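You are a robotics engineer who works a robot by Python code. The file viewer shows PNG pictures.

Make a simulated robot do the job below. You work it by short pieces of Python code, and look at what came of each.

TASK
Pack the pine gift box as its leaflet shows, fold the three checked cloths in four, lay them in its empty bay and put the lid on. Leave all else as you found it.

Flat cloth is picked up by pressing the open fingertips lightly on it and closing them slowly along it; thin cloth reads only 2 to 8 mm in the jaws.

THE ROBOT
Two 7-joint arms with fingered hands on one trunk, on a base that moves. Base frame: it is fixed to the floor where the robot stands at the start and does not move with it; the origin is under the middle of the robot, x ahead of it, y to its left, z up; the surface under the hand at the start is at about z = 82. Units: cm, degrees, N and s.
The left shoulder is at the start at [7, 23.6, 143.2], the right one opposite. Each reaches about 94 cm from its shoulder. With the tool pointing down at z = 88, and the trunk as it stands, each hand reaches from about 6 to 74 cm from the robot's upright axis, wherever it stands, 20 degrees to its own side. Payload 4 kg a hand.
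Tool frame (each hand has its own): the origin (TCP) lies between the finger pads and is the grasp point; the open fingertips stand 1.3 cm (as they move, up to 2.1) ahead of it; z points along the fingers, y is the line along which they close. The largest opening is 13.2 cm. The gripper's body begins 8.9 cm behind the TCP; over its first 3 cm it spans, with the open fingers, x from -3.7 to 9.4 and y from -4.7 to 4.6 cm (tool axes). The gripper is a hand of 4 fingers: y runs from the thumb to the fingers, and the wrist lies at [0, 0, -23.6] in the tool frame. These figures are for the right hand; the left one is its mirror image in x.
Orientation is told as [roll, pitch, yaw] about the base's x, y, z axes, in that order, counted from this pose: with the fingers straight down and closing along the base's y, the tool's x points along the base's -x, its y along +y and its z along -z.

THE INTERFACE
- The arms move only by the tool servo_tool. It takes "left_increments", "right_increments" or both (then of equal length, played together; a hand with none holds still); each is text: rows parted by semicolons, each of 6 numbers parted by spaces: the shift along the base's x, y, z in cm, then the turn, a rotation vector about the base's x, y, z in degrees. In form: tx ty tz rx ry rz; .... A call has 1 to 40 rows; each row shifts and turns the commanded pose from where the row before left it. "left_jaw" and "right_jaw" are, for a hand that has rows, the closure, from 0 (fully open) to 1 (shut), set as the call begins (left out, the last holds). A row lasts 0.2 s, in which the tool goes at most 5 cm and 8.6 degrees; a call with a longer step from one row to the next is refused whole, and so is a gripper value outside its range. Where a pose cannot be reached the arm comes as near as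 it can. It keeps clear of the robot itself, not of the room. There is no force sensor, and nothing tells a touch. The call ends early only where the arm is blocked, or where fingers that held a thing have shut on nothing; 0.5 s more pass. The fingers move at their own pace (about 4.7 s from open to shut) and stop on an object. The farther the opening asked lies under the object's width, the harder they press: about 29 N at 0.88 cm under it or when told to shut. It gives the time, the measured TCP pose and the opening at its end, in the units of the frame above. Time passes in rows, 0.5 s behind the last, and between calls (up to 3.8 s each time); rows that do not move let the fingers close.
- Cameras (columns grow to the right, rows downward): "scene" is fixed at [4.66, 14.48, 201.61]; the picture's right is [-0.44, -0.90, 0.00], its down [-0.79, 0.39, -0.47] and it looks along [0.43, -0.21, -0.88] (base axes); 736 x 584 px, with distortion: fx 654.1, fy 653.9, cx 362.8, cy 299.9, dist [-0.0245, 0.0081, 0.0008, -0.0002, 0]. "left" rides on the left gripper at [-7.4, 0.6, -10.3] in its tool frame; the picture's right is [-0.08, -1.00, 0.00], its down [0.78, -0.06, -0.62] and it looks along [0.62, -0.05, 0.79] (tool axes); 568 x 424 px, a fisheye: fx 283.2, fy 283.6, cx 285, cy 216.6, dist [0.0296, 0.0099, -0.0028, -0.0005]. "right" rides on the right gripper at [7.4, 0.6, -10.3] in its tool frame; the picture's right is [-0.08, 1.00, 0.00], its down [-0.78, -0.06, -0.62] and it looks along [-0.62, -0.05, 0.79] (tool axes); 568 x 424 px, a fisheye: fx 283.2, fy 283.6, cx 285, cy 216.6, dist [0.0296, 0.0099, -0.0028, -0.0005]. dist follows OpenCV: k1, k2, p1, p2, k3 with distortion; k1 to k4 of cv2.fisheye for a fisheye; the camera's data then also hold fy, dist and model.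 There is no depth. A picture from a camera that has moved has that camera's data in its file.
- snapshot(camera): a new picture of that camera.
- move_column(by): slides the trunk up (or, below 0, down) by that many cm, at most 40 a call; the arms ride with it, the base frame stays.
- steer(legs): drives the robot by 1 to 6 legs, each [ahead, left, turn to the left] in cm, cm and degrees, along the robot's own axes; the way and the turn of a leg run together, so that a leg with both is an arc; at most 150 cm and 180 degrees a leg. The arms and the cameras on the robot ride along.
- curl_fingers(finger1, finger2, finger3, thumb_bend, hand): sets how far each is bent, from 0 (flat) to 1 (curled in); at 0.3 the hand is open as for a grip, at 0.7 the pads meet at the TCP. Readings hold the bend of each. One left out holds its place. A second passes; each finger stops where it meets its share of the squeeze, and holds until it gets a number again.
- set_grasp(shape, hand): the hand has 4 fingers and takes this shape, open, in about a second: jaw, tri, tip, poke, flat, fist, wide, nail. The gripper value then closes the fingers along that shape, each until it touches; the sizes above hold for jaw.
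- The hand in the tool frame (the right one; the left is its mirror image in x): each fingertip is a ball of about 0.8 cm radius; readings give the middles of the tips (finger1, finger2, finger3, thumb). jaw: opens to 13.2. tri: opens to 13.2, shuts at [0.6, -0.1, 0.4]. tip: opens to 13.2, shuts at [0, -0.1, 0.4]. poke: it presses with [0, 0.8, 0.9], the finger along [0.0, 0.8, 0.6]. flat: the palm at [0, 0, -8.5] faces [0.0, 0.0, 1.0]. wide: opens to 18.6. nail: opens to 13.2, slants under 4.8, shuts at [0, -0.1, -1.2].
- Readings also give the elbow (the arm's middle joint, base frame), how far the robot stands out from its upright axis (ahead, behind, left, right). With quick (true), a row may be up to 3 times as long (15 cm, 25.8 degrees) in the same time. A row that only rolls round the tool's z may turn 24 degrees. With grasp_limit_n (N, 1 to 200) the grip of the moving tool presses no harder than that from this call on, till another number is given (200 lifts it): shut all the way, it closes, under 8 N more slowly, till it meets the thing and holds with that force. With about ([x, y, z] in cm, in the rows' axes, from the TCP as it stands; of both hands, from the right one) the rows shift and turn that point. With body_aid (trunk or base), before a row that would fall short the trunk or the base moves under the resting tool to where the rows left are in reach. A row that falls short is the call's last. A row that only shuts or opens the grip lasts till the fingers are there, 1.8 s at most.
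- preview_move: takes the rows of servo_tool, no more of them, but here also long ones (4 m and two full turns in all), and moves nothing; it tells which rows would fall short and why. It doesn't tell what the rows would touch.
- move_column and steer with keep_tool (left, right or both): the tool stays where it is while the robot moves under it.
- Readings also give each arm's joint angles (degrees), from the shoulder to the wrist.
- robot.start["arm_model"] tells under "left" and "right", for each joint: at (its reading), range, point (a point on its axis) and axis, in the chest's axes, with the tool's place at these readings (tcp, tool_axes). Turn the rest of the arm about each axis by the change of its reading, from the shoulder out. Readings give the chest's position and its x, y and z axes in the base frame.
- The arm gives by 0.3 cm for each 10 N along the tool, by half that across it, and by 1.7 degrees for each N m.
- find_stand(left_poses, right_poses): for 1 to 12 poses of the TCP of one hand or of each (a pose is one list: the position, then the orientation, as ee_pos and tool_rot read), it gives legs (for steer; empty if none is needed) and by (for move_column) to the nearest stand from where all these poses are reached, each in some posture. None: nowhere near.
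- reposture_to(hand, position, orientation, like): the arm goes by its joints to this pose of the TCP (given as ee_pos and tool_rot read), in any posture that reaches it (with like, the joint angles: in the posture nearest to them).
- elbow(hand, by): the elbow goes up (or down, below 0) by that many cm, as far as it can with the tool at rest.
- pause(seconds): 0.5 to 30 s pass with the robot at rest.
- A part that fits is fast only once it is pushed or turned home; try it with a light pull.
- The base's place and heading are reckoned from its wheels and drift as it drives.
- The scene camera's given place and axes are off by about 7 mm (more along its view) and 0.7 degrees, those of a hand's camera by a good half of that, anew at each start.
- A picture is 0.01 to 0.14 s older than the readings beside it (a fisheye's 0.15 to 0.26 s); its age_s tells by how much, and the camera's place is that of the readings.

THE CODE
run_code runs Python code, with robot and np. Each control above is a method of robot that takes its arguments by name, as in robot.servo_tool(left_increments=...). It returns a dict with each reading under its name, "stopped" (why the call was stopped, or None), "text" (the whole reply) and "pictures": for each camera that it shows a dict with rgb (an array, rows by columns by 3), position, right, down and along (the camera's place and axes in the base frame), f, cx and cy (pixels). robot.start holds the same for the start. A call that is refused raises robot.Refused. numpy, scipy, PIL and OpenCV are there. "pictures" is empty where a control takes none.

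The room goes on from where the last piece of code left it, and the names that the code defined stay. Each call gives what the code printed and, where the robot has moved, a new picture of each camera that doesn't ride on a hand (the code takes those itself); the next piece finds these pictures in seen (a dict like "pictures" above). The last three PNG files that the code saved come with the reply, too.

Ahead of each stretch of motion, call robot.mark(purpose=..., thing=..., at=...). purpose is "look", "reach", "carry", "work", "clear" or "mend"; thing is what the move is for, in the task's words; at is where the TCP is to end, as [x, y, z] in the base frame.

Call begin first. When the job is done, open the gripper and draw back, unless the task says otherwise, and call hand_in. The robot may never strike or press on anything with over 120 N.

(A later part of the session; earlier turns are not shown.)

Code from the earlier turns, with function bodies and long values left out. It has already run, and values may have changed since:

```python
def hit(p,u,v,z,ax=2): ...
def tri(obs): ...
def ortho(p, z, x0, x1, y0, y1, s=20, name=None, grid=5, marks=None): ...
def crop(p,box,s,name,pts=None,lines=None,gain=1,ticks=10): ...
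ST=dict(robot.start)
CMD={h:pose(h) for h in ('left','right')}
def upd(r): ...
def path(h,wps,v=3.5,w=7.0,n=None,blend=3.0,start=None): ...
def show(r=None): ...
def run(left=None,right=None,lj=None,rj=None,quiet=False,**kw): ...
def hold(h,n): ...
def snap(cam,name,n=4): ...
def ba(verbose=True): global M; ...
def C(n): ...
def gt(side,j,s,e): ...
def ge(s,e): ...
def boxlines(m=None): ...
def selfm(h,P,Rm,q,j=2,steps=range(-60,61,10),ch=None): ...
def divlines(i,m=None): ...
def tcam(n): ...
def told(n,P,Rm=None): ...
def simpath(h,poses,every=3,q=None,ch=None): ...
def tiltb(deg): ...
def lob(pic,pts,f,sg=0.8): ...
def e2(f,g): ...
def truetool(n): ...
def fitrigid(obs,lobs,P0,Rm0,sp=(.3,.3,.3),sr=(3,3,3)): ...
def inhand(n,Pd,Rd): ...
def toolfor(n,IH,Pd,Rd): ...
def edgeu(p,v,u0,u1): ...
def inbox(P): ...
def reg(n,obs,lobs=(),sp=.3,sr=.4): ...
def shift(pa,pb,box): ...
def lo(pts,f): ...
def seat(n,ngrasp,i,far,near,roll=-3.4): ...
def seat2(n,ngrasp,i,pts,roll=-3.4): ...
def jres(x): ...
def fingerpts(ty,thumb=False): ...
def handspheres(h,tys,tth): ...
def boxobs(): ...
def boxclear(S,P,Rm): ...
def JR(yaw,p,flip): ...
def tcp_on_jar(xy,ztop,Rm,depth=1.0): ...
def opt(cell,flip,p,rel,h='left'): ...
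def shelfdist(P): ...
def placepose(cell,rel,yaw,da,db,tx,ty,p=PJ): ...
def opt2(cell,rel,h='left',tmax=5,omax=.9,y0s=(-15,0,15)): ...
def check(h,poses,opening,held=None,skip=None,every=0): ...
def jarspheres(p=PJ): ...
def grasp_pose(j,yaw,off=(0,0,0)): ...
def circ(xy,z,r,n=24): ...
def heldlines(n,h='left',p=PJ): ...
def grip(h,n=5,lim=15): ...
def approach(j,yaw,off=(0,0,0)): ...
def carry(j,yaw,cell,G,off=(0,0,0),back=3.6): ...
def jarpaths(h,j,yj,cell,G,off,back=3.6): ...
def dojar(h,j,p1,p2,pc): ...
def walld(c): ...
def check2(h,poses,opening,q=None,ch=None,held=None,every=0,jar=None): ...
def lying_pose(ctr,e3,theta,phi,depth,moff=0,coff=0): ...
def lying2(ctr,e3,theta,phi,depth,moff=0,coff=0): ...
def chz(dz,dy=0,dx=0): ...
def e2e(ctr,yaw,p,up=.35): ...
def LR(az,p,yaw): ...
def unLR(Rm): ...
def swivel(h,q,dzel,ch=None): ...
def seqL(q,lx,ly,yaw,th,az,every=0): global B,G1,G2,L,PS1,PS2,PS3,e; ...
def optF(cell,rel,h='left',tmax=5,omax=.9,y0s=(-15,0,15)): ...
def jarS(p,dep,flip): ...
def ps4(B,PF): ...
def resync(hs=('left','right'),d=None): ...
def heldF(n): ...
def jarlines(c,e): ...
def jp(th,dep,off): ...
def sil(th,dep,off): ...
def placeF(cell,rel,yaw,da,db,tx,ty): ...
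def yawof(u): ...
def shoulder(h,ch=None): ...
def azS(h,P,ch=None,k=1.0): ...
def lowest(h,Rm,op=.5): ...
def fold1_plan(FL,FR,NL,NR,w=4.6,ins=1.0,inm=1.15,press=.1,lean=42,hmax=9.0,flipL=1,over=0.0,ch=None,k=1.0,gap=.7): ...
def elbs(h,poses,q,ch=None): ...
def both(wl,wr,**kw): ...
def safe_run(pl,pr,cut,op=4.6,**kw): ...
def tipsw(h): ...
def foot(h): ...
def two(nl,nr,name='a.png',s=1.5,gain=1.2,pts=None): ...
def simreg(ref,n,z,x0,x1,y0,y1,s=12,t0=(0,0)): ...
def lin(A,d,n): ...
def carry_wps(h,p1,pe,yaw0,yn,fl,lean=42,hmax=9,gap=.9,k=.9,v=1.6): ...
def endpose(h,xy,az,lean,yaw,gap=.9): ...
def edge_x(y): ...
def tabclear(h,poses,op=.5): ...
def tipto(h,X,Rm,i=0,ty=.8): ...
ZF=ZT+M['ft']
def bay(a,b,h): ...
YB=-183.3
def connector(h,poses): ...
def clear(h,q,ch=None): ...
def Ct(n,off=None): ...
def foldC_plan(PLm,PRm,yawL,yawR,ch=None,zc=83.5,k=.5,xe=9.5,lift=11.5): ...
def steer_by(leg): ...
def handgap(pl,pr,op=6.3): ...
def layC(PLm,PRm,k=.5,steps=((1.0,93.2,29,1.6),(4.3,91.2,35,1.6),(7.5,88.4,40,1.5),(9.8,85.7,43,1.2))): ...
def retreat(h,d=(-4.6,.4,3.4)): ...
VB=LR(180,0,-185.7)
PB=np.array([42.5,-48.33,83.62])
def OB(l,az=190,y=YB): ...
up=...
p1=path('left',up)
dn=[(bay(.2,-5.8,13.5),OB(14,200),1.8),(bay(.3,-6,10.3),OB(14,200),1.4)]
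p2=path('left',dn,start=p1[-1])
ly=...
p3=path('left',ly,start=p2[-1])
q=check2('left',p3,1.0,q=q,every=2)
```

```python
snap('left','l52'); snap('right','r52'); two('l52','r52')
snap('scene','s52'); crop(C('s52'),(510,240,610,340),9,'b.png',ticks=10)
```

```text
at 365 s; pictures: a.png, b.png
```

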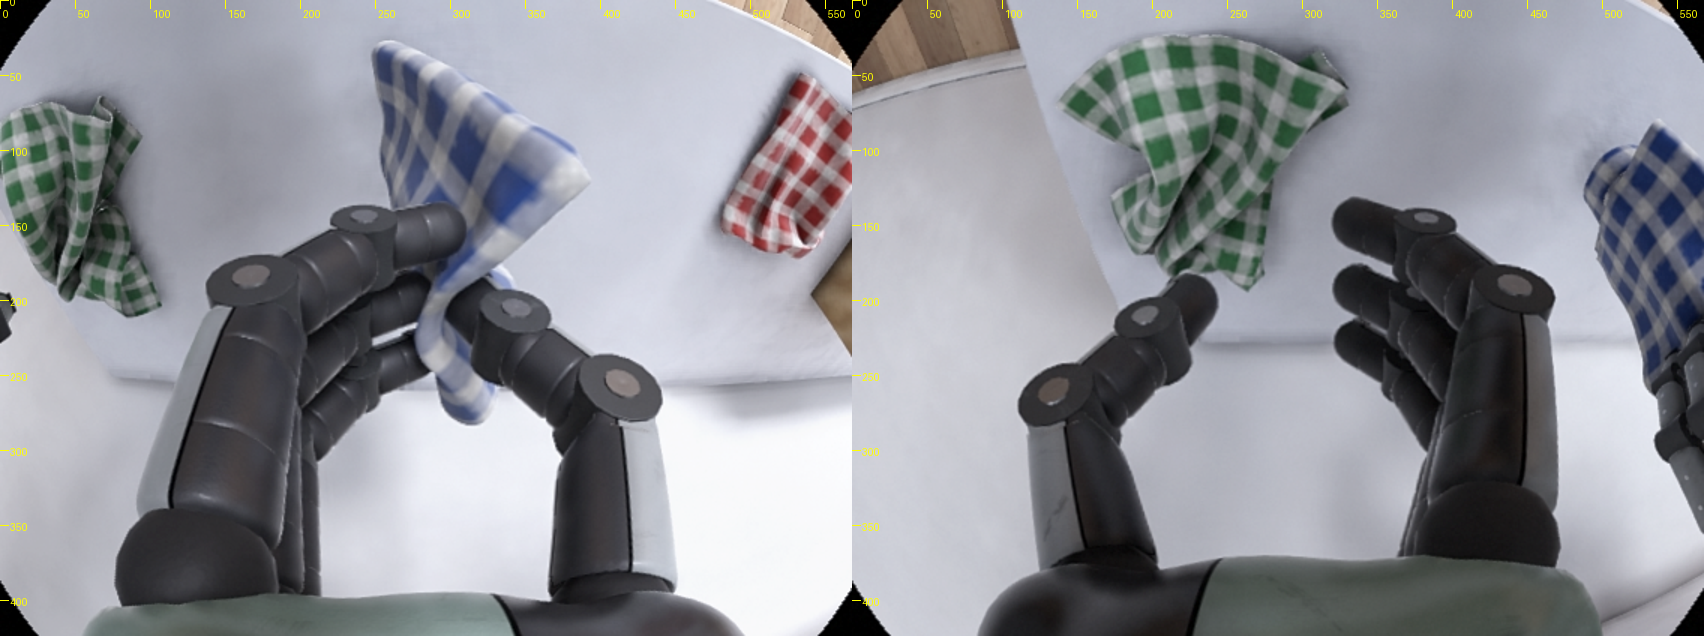

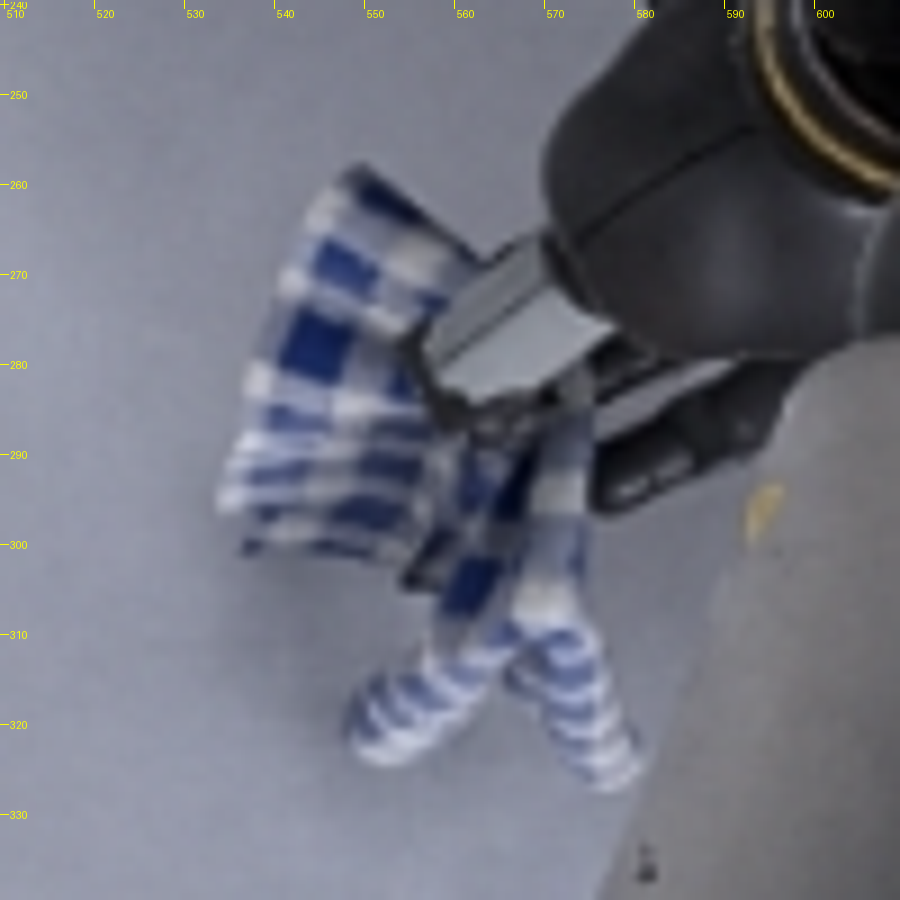

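```python
up=[([43.5,-41,101.5],LR(188,13,-184.5),3.0),([45.3,-14,103.0],OB(14,192),3.6),(bay(-1.6,-17.5,19.5),OB(13,190),2.6)]
p1=path('left',up); print(len(p1)); q=check2('left',p1,1.0,every=3)
dn=[(bay(-1.0,-18.0,14),OB(11,185),1.8),(bay(-.7,-18.2,10.5),OB(9,180),1.4)]
p2=path('left',dn,start=p1[-1]); q=check2('left',p2,1.0,q=q,every=2)
ly=[(bay(-.6,-15.3,9.2),OB(8,180),1.3),(bay(-.5,-12.5,6.8),OB(7,185),1.3),(bay(-.5,-10.4,4.2),OB(7,200),1.3),(bay(-.5,-9.8,2.8),OB(7,210),1.0)]
p3=path('left',ly,start=p2[-1]); q=check2('left',p3,1.0,q=q,every=2)
check2('left',[p3[-1]],3.6,q=q)
```

```text
19
0 [ 42.98 -46.3   97.69] [  12.    9.  -52.  109.   23. -104.  -65.] block {'shelf': 4.1, 'box': 33.0, 'wall': 25.1, 'table': 13.7, 'lim': 10.5, 'jars': 56.2}
3 [ 43.49 -40.64 100.9 ] [  10.   14.  -46.  118.   23. -108.  -70.] block {'shelf': 3.5, 'box': 31.6, 'wall': 24.9, 'table': 16.8, 'lim': 6.7, 'jars': 51.6}
6 [ 44.18 -30.85 102.06] [   2.   18.  -31.  124.   26. -108.  -85.] block {'shelf': 3.2, 'box': 24.6, 'wall': 24.8, 'table': 18.0, 'lim': 6.8, 'jars': 42.7}
9 [ 44.86 -20.61 102.63] [  -4.   16.  -12.  125.   30. -108. -107.] block {'shelf': 3.0, 'box': 16.9, 'wall': 24.8, 'table': 18.5, 'lim': 7.2, 'jars': 33.7}
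12 [ 45.61 -11.42 102.9 ] [  -3.   11.    5.  121.   33. -108. -127.] block {'shelf': 2.8, 'box': 11.5, 'wall': 24.6, 'table': 18.8, 'lim': 6.7, 'jars': 26.2}
15 [ 46.47  -4.02 102.65] [   3.    9.   17.  114.   32. -108. -140.] block {'shelf': 2.5, 'box': 9.7, 'wall': 24.2, 'table': 18.5, 'lim': 6.6, 'jars': 20.2}
18 [ 46.87  -0.52 102.53] [   6.    9.   23.  109.   32. -108. -146.] block {'shelf': 2.3, 'box': 10.0, 'wall': 24.0, 'table': 18.4, 'lim': 6.9, 'jars': 17.4}
{'shelf': (2.3, 17), 'box': (9.7, 15), 'wall': (24.0, 17), 'table': (13.7, 0), 'jars': (17.4, 18), 'ik': (0.0, 18), 'q6': (109, 5), 'lim': (6.3, 4)}
0 [ 46.9   -0.54 102.27] [   6.    9.   23.  109.   32. -108. -146.] block {'shelf': 2.4, 'box': 9.8, 'wall': 24.0, 'table': 18.2, 'lim': 7.2, 'jars': 17.3}
2 [ 47.13  -0.75 100.1 ] [   6.    8.   23.  106.   32. -105. -147.] block {'shelf': 2.3, 'box': 7.7, 'wall': 23.8, 'table': 16.0, 'lim': 9.9, 'jars': 16.1}
4 [47.45 -1.04 96.88] [   7.    5.   24.  101.   32. -101. -149.] block {'shelf': 3.5, 'box': 4.7, 'wall': 23.4, 'table': 12.9, 'lim': 13.9, 'jars': 14.3}
6 [47.66 -1.21 94.38] [   8.    4.   25.   97.   31.  -98. -150.] j6 {'shelf': 4.8, 'box': 2.5, 'wall': 23.1, 'table': 10.5, 'lim': 16.7, 'jars': 12.7}
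8 [47.73 -1.27 93.53] [   8.    4.   25.   95.   31.  -97. -150.] j6 {'shelf': 4.5, 'box': 1.8, 'wall': 23.1, 'table': 9.6, 'lim': 17.6, 'jars': 12.3}
{'shelf': (2.3, 2), 'box': (1.8, 8), 'wall': (23.1, 6), 'table': (9.6, 8), 'jars': (12.3, 8), 'ik': (0.0, 8), 'q6': (108, 0), 'lim': (7.2, 0)}
0 [47.75 -1.09 93.46] [   9.    4.   26.   95.   31.  -97. -150.] j6 {'shelf': 4.5, 'box': 1.9, 'wall': 23.1, 'table': 9.6, 'lim': 17.8, 'jars': 12.1}
2 [47.88  0.33 92.8 ] [  10.    4.   28.   92.   30.  -96. -151.] j6 {'shelf': 4.2, 'box': 2.1, 'wall': 23.0, 'table': 8.9, 'lim': 18.8, 'jars': 10.6}
4 [48.07  2.41 91.52] [  12.    5.   30.   87.   29.  -94. -153.] j6 {'shelf': 3.9, 'box': 3.2, 'wall': 22.9, 'table': 7.7, 'lim': 18.9, 'jars': 8.2}
6 [48.24  4.24 89.88] [  14.    6.   33.   82.   28.  -91. -154.] j6 {'shelf': 3.8, 'box': 4.1, 'wall': 22.9, 'table': 6.0, 'lim': 17.6, 'jars': 5.9}
8 [48.34  5.83 88.04] [  16.    6.   35.   77.   26.  -87. -155.] j6 {'shelf': 4.3, 'box': 3.2, 'wall': 22.8, 'table': 4.2, 'lim': 16.9, 'jars': 3.8}
10 [48.4   6.86 86.39] [  17.    7.   36.   73.   25.  -83. -155.] j6 {'shelf': 5.1, 'box': 1.5, 'wall': 22.8, 'table': 2.5, 'lim': 16.9, 'jars': 2.5}
12 [48.42  7.11 85.83] [  17.    7.   36.   72.   25.  -82. -155.] j6 {'shelf': 5.3, 'box': 1.0, 'wall': 22.8, 'table': 2.0, 'lim': 17.0, 'jars': 2.3}
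{'shelf': (3.8, 5), 'box': (1.0, 12), 'wall': (22.8, 7), 'table': (2.0, 12), 'jars': (2.3, 11), 'ik': (0.0, 12), 'q6': (97, 1), 'lim': (16.9, 8)}
{'shelf': (5.3, 0), 'box': (0.8, 0), 'wall': (22.8, 0), 'table': (1.9, 0), 'jars': (2.1, 0), 'ik': (0.0, 0), 'q6': (82, 0), 'lim': (17.0, 0)}
at 365 s; pictures: none, as the robot has not moved
```

```python
run(left=p1)
snap('left','l53'); snap('scene','s53')
crop(C('l53'),(100,0,500,330),3,'a.png',ticks=20,gain=1.2)
crop(C('s53'),(250,290,420,460),6,'b.png',ticks=10)
```

```text
left [ 46.87  -0.38 102.3 ] [-3.0, 12.6, 176.7] open 1.1 err [-0.    0.14 -0.23] 0.3 q [5.0, 10.1, 21.4, 109.8, 34.1, -108.2, -146.4] elb [12.99, -16.11, 111.51]
right [ 40.94 -68.58  96.01] [0.0, -21.9, 4.9] open 3.67 err [-0.06  0.42  0.01] 0.1 q [-17.0, -8.0, 15.6, 125.9, -60.6, -83.8, -51.0] elb [0.09, -66.51, 111.22]
t 369.6 base [0.23, -46.86, 0.5] chest [0.47, -46.83, 145.05] stopped None
at 371 s; pictures: scene, a.png, b.png
```

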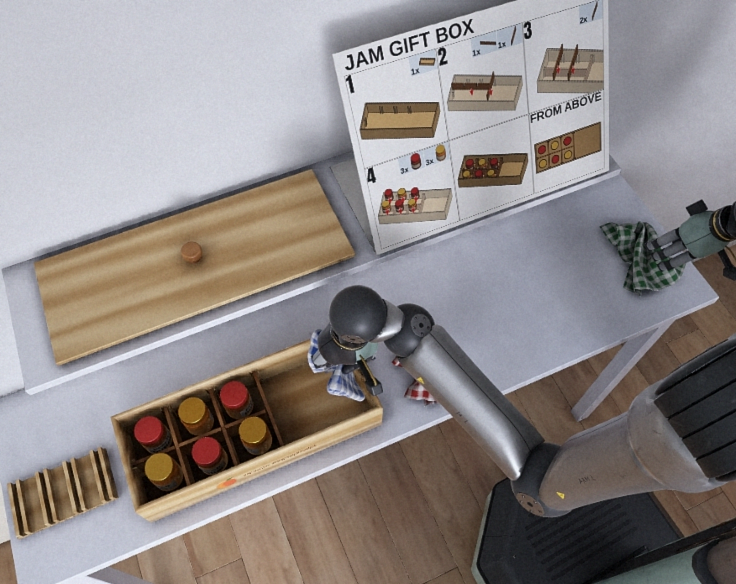

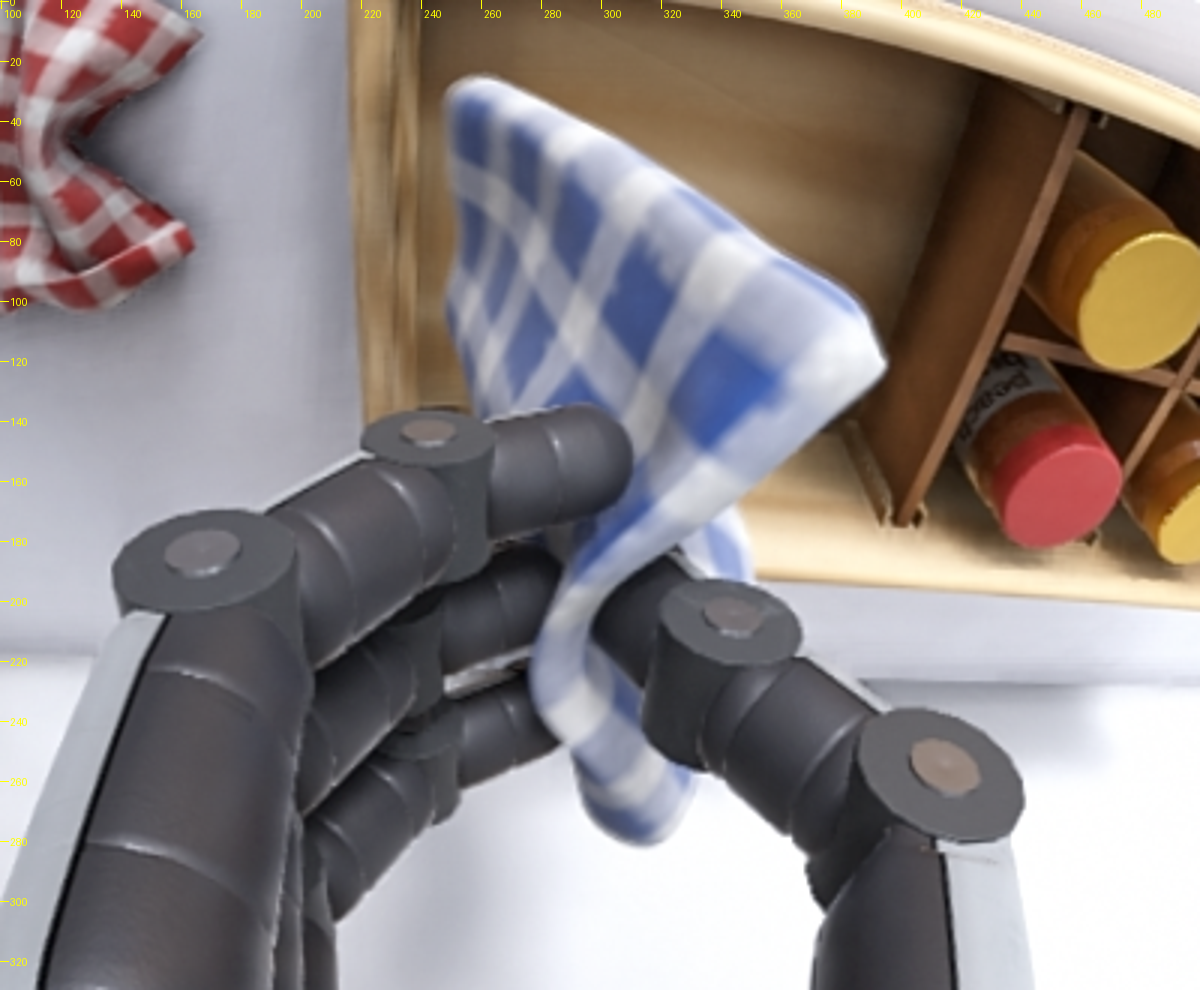

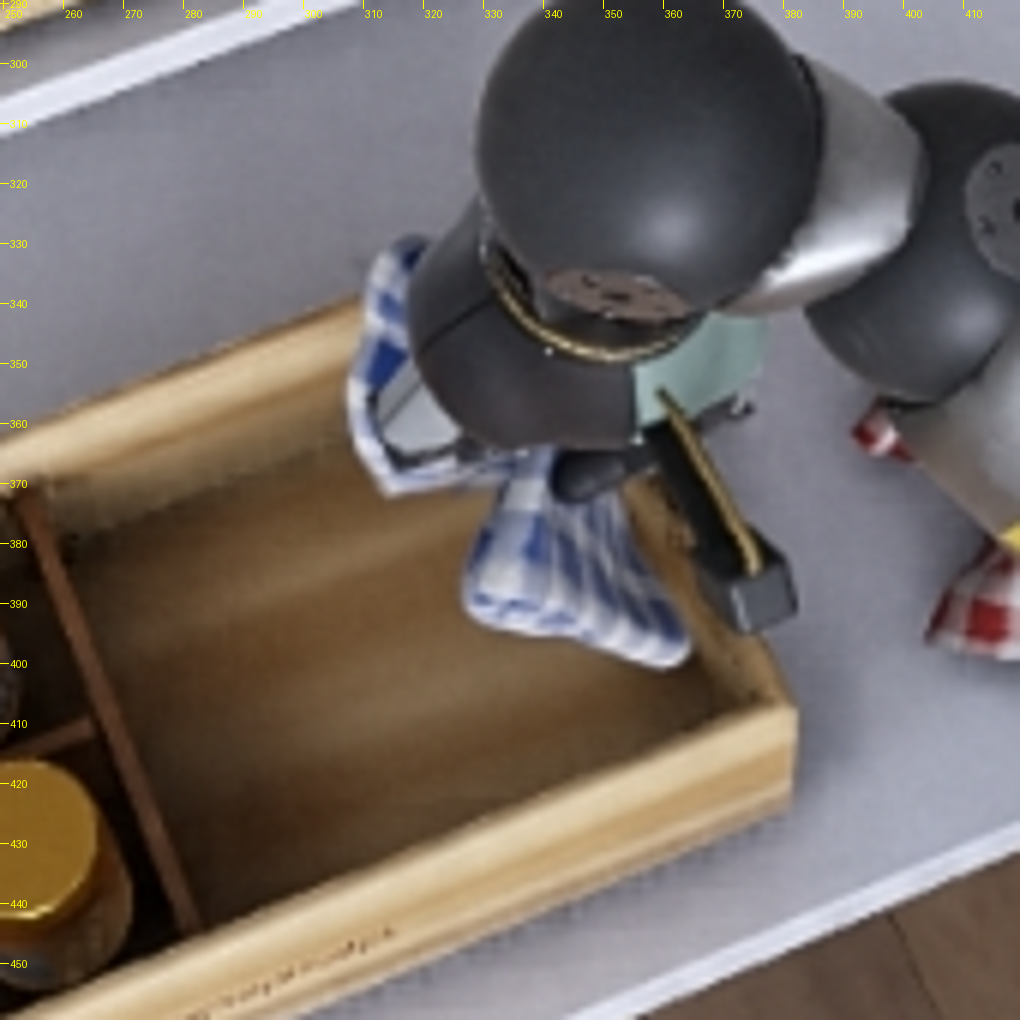

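```python
for a,b in (((361,398),(258,30)),((329,389),(391,120)),((318,331),(313,276))):
    X=tri([(C('s53'),*a),(C('l53'),*b)]); print(X)
    X=X[0] if isinstance(X,tuple) else X
    print(inbox(X))
for z in (93,95): print(inbox(hit(C('s53'),314,371,z)),inbox(hit(C('s53'),308,355,z)))
```

```text
(array([41.94, -2.11, 92.96]), [0.23, 0.23])
[ -6.44 -19.37  10.7 ]
(array([ 42.48,   3.08, 102.24]), [0.13, 0.13])
[ -6.19 -14.17  19.98]
(array([ 51.87,   0.8 , 103.59]), [0.32, 0.32])
[  3.31 -15.89  21.33]
[  1.46 -13.82  10.74] [  4.82 -13.97  10.74]
[  0.62 -13.66  12.74] [  3.92 -13.8   12.74]
at 371 s; pictures: none, as the robot has not moved
```

```python
w=[(bay(-.5,-18.3,14),OB(11,185),2.0),(bay(0,-18.8,9.6),OB(9,180),1.5),(bay(.1,-15.3,8.5),OB(8,180),1.3),(bay(.1,-12.7,6.5),OB(7,185),1.3),(bay(.1,-10.9,4.2),OB(7,200),1.2),(bay(.1,-10.3,3.0),OB(7,205),1.0)]
p=path('left',w,blend=2); check2('left',p,1.0); print(len(p))
run(left=p)
snap('left','l54'); snap('scene','s54')
crop(C('l54'),(0,0,568,424),2,'a.png',ticks=20,gain=1.3)
crop(C('s54'),(250,290,420,460),6,'b.png',ticks=10)
```

```text
{'shelf': (2.2, 1), 'box': (1.1, 6), 'wall': (22.2, 10), 'table': (2.2, 16), 'jars': (2.9, 16), 'ik': (0.0, 16), 'q6': (108, 0), 'lim': (7.4, 0)}
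17
left [48.95  6.79 85.74] [-3.4, 6.1, 176.7] open 1.1 err [-0.04  0.22 -0.29] 0.2 q [16.6, 6.5, 35.6, 72.5, 23.2, -82.1, -152.7] elb [19.3, -17.59, 112.91]
right [ 40.94 -68.56  96.01] [0.0, -21.9, 4.9] open 3.67 err [-0.06  0.44  0.01] 0.1 q [-17.1, -8.1, 15.6, 125.9, -60.6, -83.8, -51.0] elb [0.01, -66.39, 111.2]
t 374.6 base [0.23, -46.86, 0.5] chest [0.51, -46.82, 145.05] stopped None
at 375 s; pictures: scene, a.png, b.png
```

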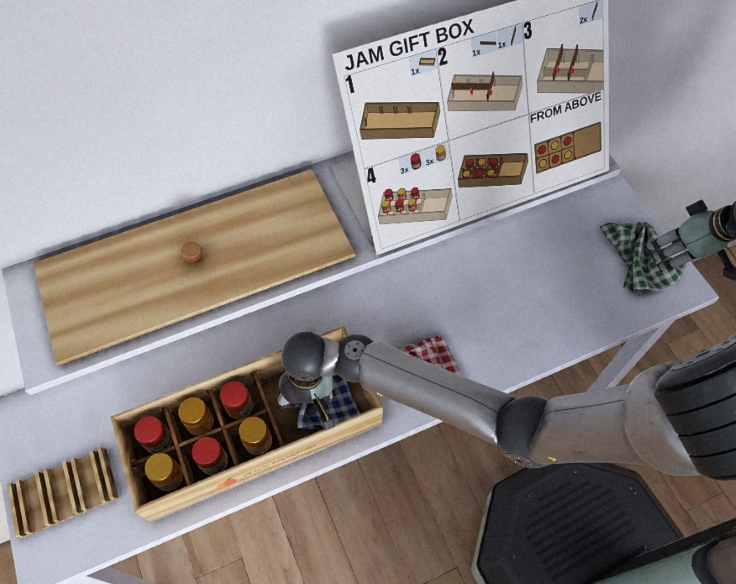

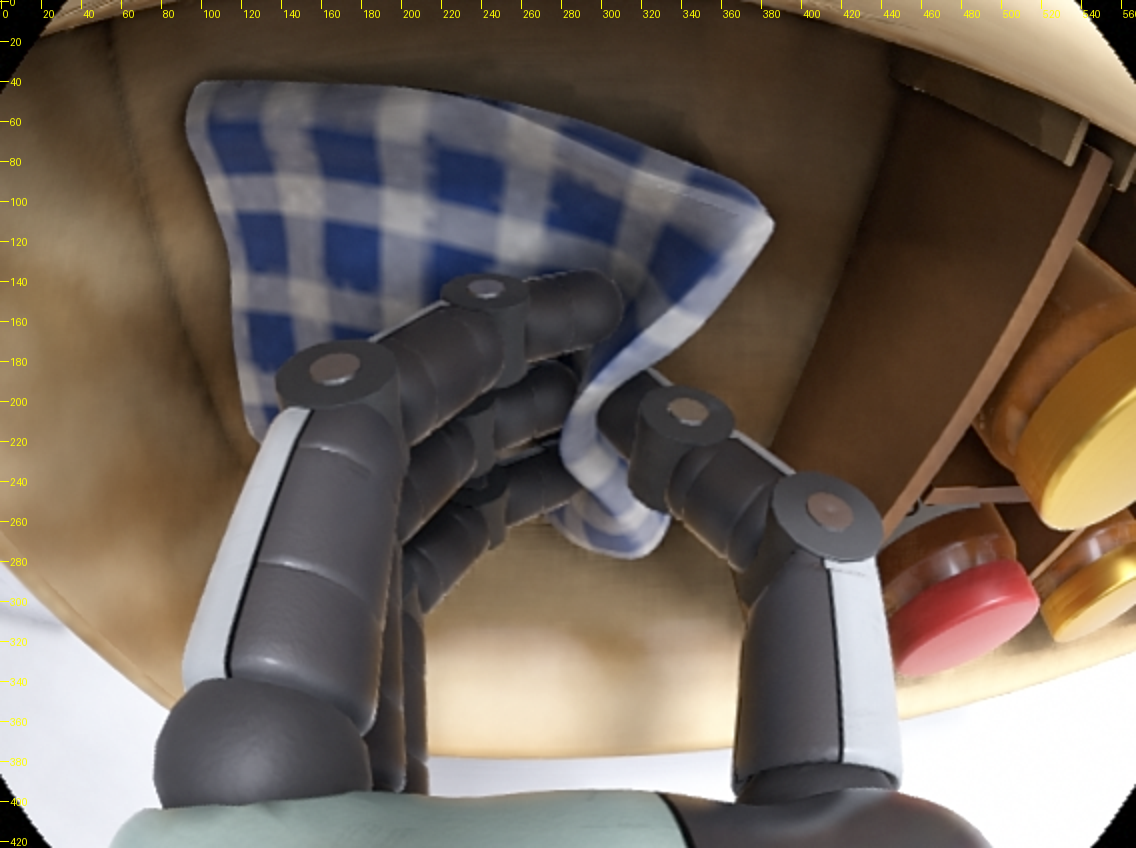

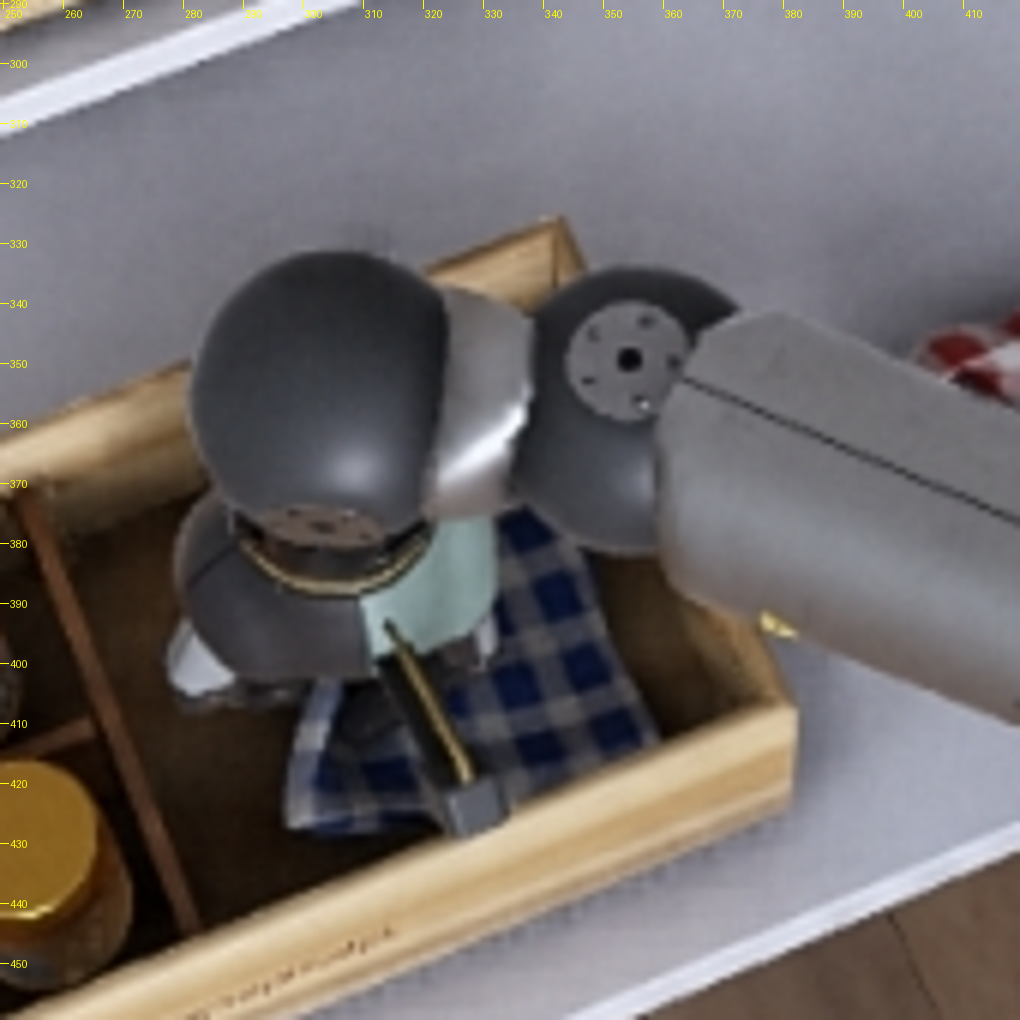

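```python
robot.mark(purpose='clear',thing='blue checked cloth',at=bay(-2,-12,15).tolist())
p=lin(CMD['left'],[0,.15,-.3],5)
p+=path('left',[(bay(0,-10.6,6),OB(7,195),1.2),(bay(-.8,-11.5,11),OB(9,190),2.2),(bay(-2,-13,15.5),OB(12,190),2.5)],start=p[-1],blend=2)
check2('left',p,3.6)
run(left=p,lj=.73)
snap('left','l55'); snap('scene','s55')
crop(C('l55'),(0,0,568,424),2,'a.png',ticks=20,gain=1.3)
crop(C('s55'),(250,290,420,460),6,'b.png',ticks=10)
```

```text
{'shelf': (3.3, 14), 'box': (1.0, 3), 'wall': (22.3, 0), 'table': (1.8, 4), 'jars': (2.7, 2), 'ik': (0.0, 14), 'q6': (102, 14), 'lim': (13.4, 14)}
left [46.67  4.12 98.29] [-2.7, 11.2, 176.7] open 3.59 err [-0.06  0.12 -0.24] 0.6 q [9.1, 6.1, 32.4, 100.6, 23.7, -101.8, -149.0] elb [15.11, -17.9, 111.52]
right [ 40.95 -68.58  96.01] [0.0, -21.8, 4.9] open 3.67 err [-0.05  0.42  0.01] 0.2 q [-17.0, -8.0, 15.6, 125.9, -60.6, -83.8, -51.0] elb [0.11, -66.49, 111.18]
t 378.7 base [0.23, -46.86, 0.5] chest [0.48, -46.82, 145.05] stopped None
at 379 s; pictures: scene, a.png, b.png
```

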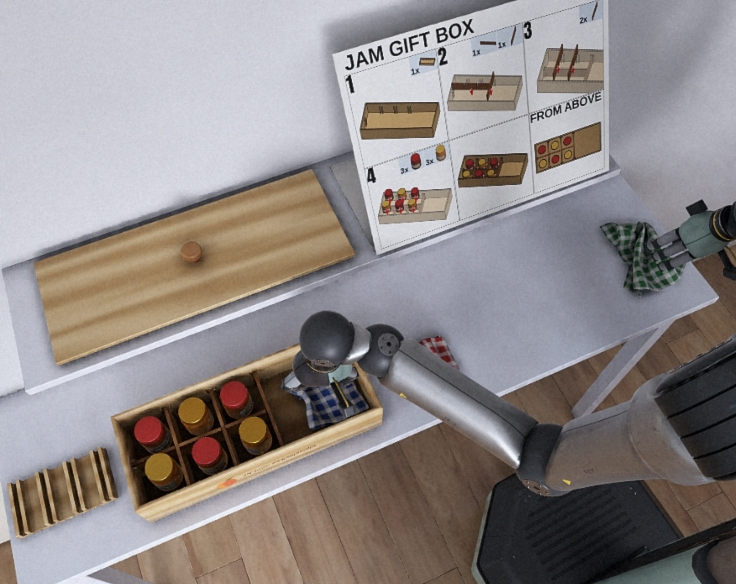

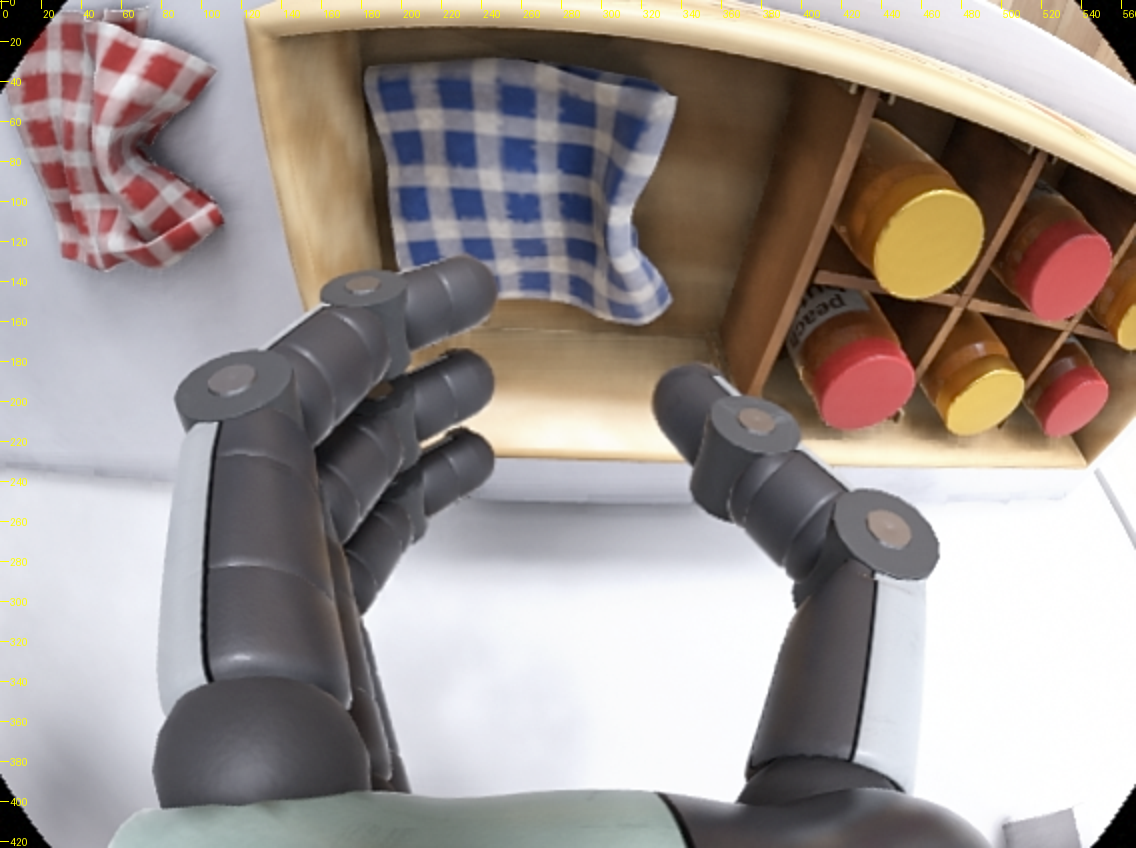

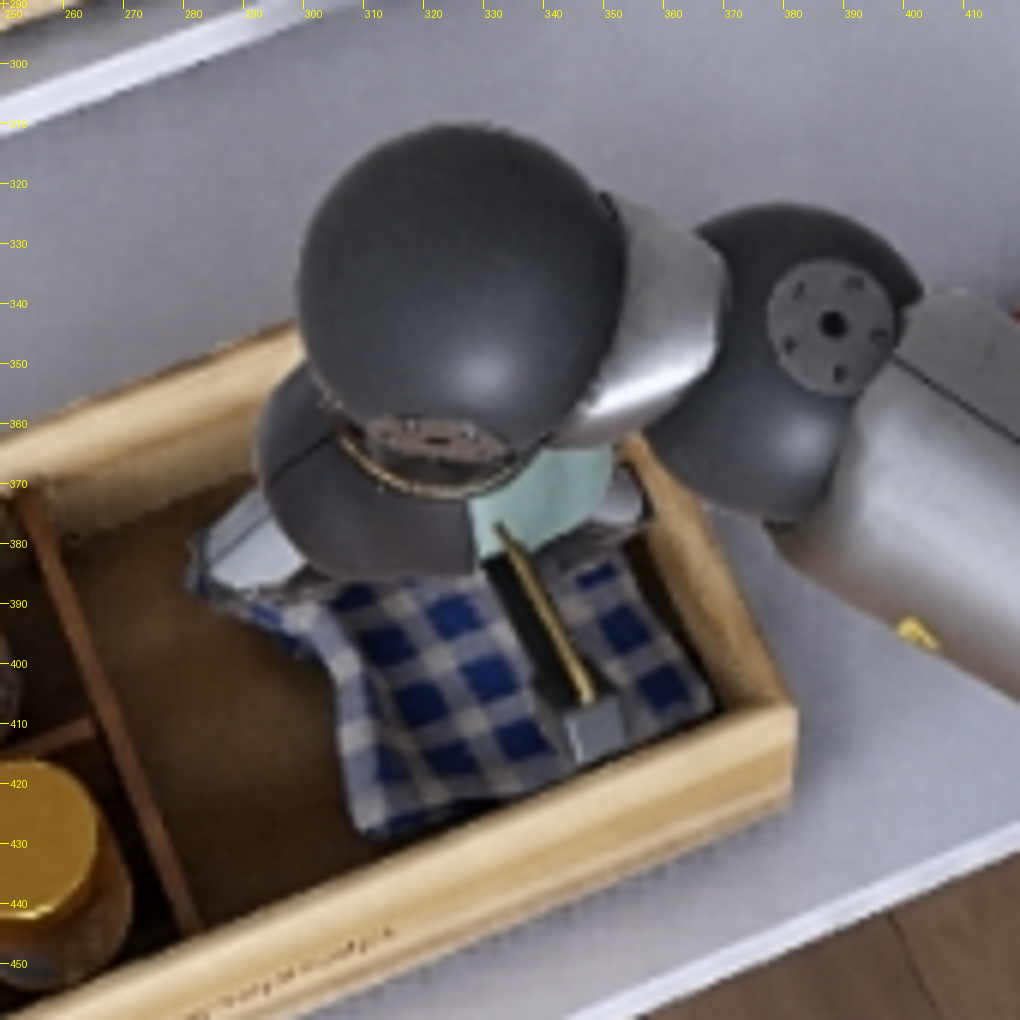

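```python
for a,b in (((310,427),(335,50)),((304,398),(311,114)),((367,408),(184,36)),((281,386),(333,150))):
    X,e=tri([(C('s55'),*a),(C('l55'),*b)]); print(inbox(X)-[0,0,.77],e)
ortho(C('l55'),ZF+1,38,60,-8,16,45,'a.png',grid=2)
crop(C('l55'),(170,10,360,180),6,'b.png',ticks=10,gain=1.4)
```

```text
[-5.66 -9.61  3.84] [0.22, 0.22]
[ -0.53 -10.63   4.69] [0.05, 0.05]
[ -4.89 -21.37  -1.27] [0.19, 0.19]
[ 4.3  -7.61  2.52] [0.04, 0.04]
at 379 s; pictures: a.png, b.png
```

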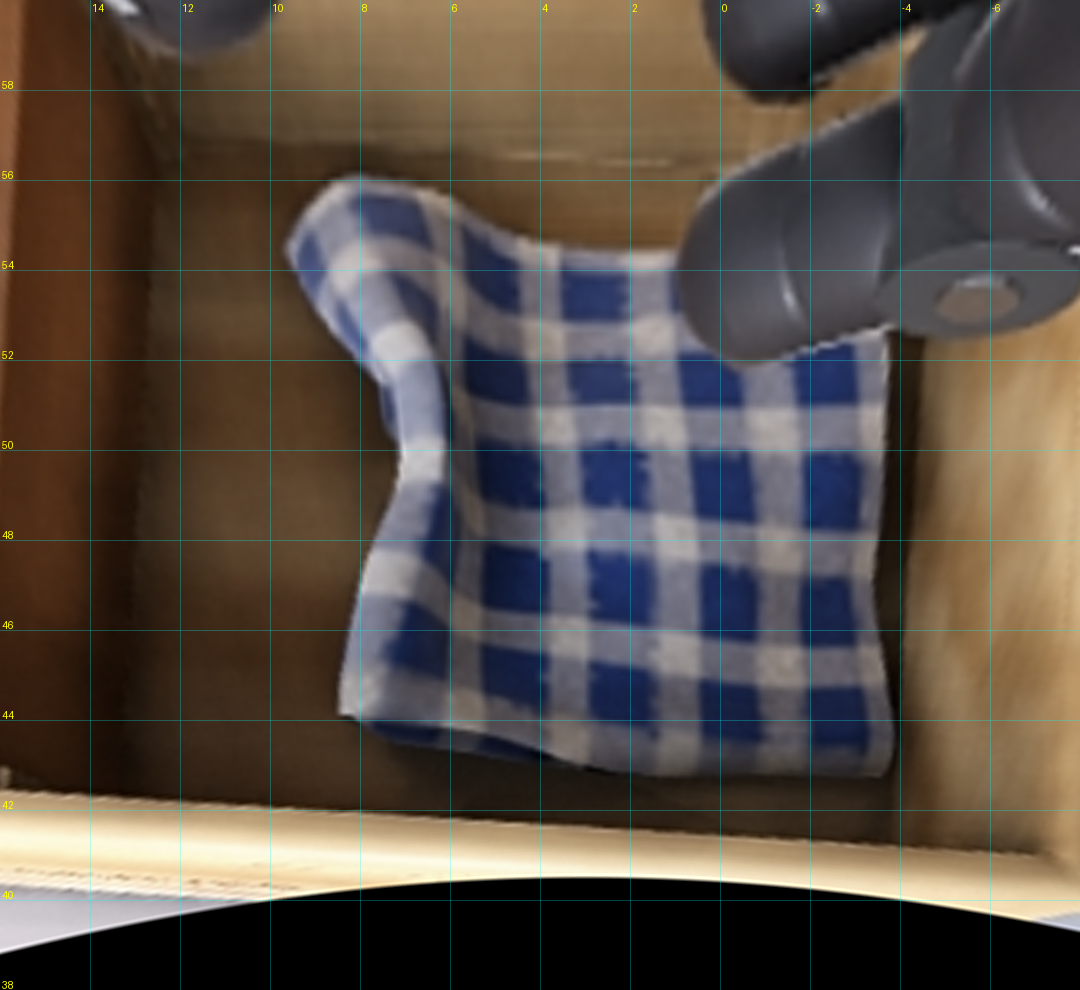

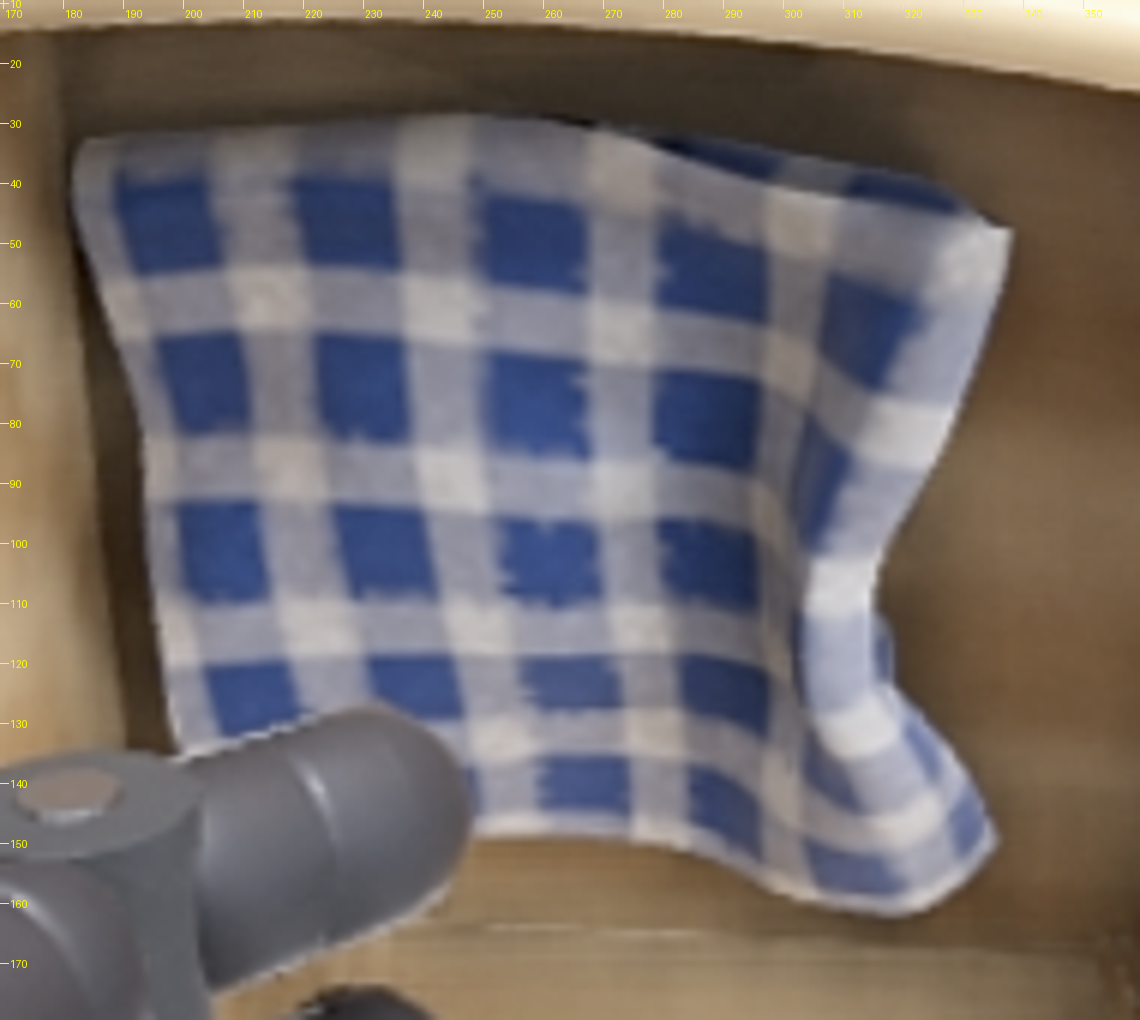

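```python
w=[(bay(-.4,-14.2,8),OB(10,205),2.6),(bay(-.2,-13.4,5.0),OB(11,220),1.6),(bay(-.2,-10.6,3.1),OB(13,235),1.2),(bay(-.2,-8.6,2.2),OB(15,240),1.0)]
p=path('left',w,blend=2)
p+=path('left',[(bay(-.3,-8.7,4),OB(15,240),1.2),(bay(-.8,-10.5,10),OB(12,215),2.4),(bay(-2,-13,15.5),OB(12,190),2.6)],start=p[-1],blend=2)
check2('left',p,1.0,every=2); print(len(p))
```

```text
0 [46.86  3.89 97.92] [   9.    6.   32.   99.   24. -100. -149.] block {'shelf': 3.5, 'box': 6.4, 'wall': 24.3, 'table': 13.9, 'lim': 14.5, 'jars': 11.1}
2 [47.75  3.14 93.55] [   9.    5.   30.   93.   24.  -94. -148.] j6 {'shelf': 5.1, 'box': 4.5, 'wall': 23.3, 'table': 9.5, 'lim': 21.4, 'jars': 9.3}
4 [48.39  3.11 89.51] [  10.    4.   29.   86.   24.  -86. -147.] j6 {'shelf': 4.3, 'box': 2.4, 'wall': 22.6, 'table': 5.5, 'lim': 25.4, 'jars': 7.2}
6 [48.57  4.52 87.34] [  10.    5.   28.   82.   24.  -81. -146.] j6 {'shelf': 4.9, 'box': 3.1, 'wall': 22.5, 'table': 3.3, 'lim': 26.1, 'jars': 5.4}
8 [48.68  6.47 86.09] [  11.    7.   28.   77.   23.  -78. -146.] j6 {'shelf': 5.5, 'box': 2.4, 'wall': 22.5, 'table': 2.0, 'lim': 26.5, 'jars': 3.6}
10 [48.77  8.07 85.33] [  12.    8.   28.   74.   23.  -75. -145.] j6 {'shelf': 6.1, 'box': 0.8, 'wall': 22.5, 'table': 1.3, 'lim': 26.6, 'jars': 2.2}
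12 [48.77  8.27 85.5 ] [  12.    8.   28.   75.   23.  -75. -145.] j6 {'shelf': 6.0, 'box': 0.7, 'wall': 22.5, 'table': 1.4, 'lim': 26.6, 'jars': 2.1}
14 [48.59  7.91 87.9 ] [  11.    8.   28.   80.   24.  -79. -146.] j6 {'shelf': 4.7, 'box': 1.9, 'wall': 22.7, 'table': 3.8, 'lim': 26.1, 'jars': 3.3}
16 [48.14  6.67 92.11] [  10.    7.   30.   88.   23.  -88. -148.] j6 {'shelf': 4.6, 'box': 4.1, 'wall': 23.1, 'table': 8.0, 'lim': 24.1, 'jars': 5.8}
18 [47.24  4.91 96.47] [  10.    6.   32.   96.   23.  -97. -149.] block {'shelf': 4.2, 'box': 5.5, 'wall': 24.0, 'table': 12.4, 'lim': 17.8, 'jars': 9.5}
20 [46.73  4.   98.53] [  10.    6.   33.  100.   24. -101. -149.] block {'shelf': 3.3, 'box': 6.9, 'wall': 24.4, 'table': 14.5, 'lim': 13.6, 'jars': 11.4}
{'shelf': (3.3, 20), 'box': (0.6, 11), 'wall': (22.5, 6), 'table': (1.1, 11), 'jars': (2.0, 11), 'ik': (0.0, 20), 'q6': (101, 20), 'lim': (13.6, 20)}
21
at 379 s; pictures: none, as the robot has not moved
```

```python
w=[(bay(-.4,-14.2,8),OB(10,205),2.4),(bay(-.2,-13.4,5.0),OB(11,220),1.5),(bay(-.2,-10.8,3.1),OB(13,235),1.2),(bay(-.2,-9.0,2.15),OB(15,240),1.0)]
p=path('left',w,blend=2)
robot.mark(purpose='work',thing='blue checked cloth',at=p[-1][0].tolist())
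p+=path('left',[(bay(-.3,-9.1,4),OB(15,240),1.2),(bay(-.8,-10.5,10),OB(12,215),2.4),(bay(-2,-13,15.5),OB(12,190),2.6)],start=p[-1],blend=2)
run(left=p,lj=.93)
snap('left','l56'); snap('scene','s56')
crop(C('l56'),(150,0,400,200),5,'a.png',ticks=10,gain=1.4)
crop(C('s56'),(250,290,420,460),6,'b.png',ticks=10)
```

```text
left [46.67  4.14 98.27] [-2.9, 11.5, 176.8] open 0.99 err [-0.06  0.14 -0.26] 0.5 q [8.9, 5.9, 32.6, 100.9, 23.6, -101.4, -148.9] elb [15.1, -18.09, 111.5]
right [ 40.94 -68.56  96.01] [0.0, -21.8, 4.8] open 3.67 err [-0.06  0.44  0.01] 0.3 q [-17.0, -8.2, 15.7, 125.9, -60.6, -83.9, -51.2] elb [0.11, -66.28, 111.18]
t 383.4 base [0.23, -46.86, 0.5] chest [0.48, -46.81, 145.02] stopped None
at 383 s; pictures: scene, a.png, b.png
```

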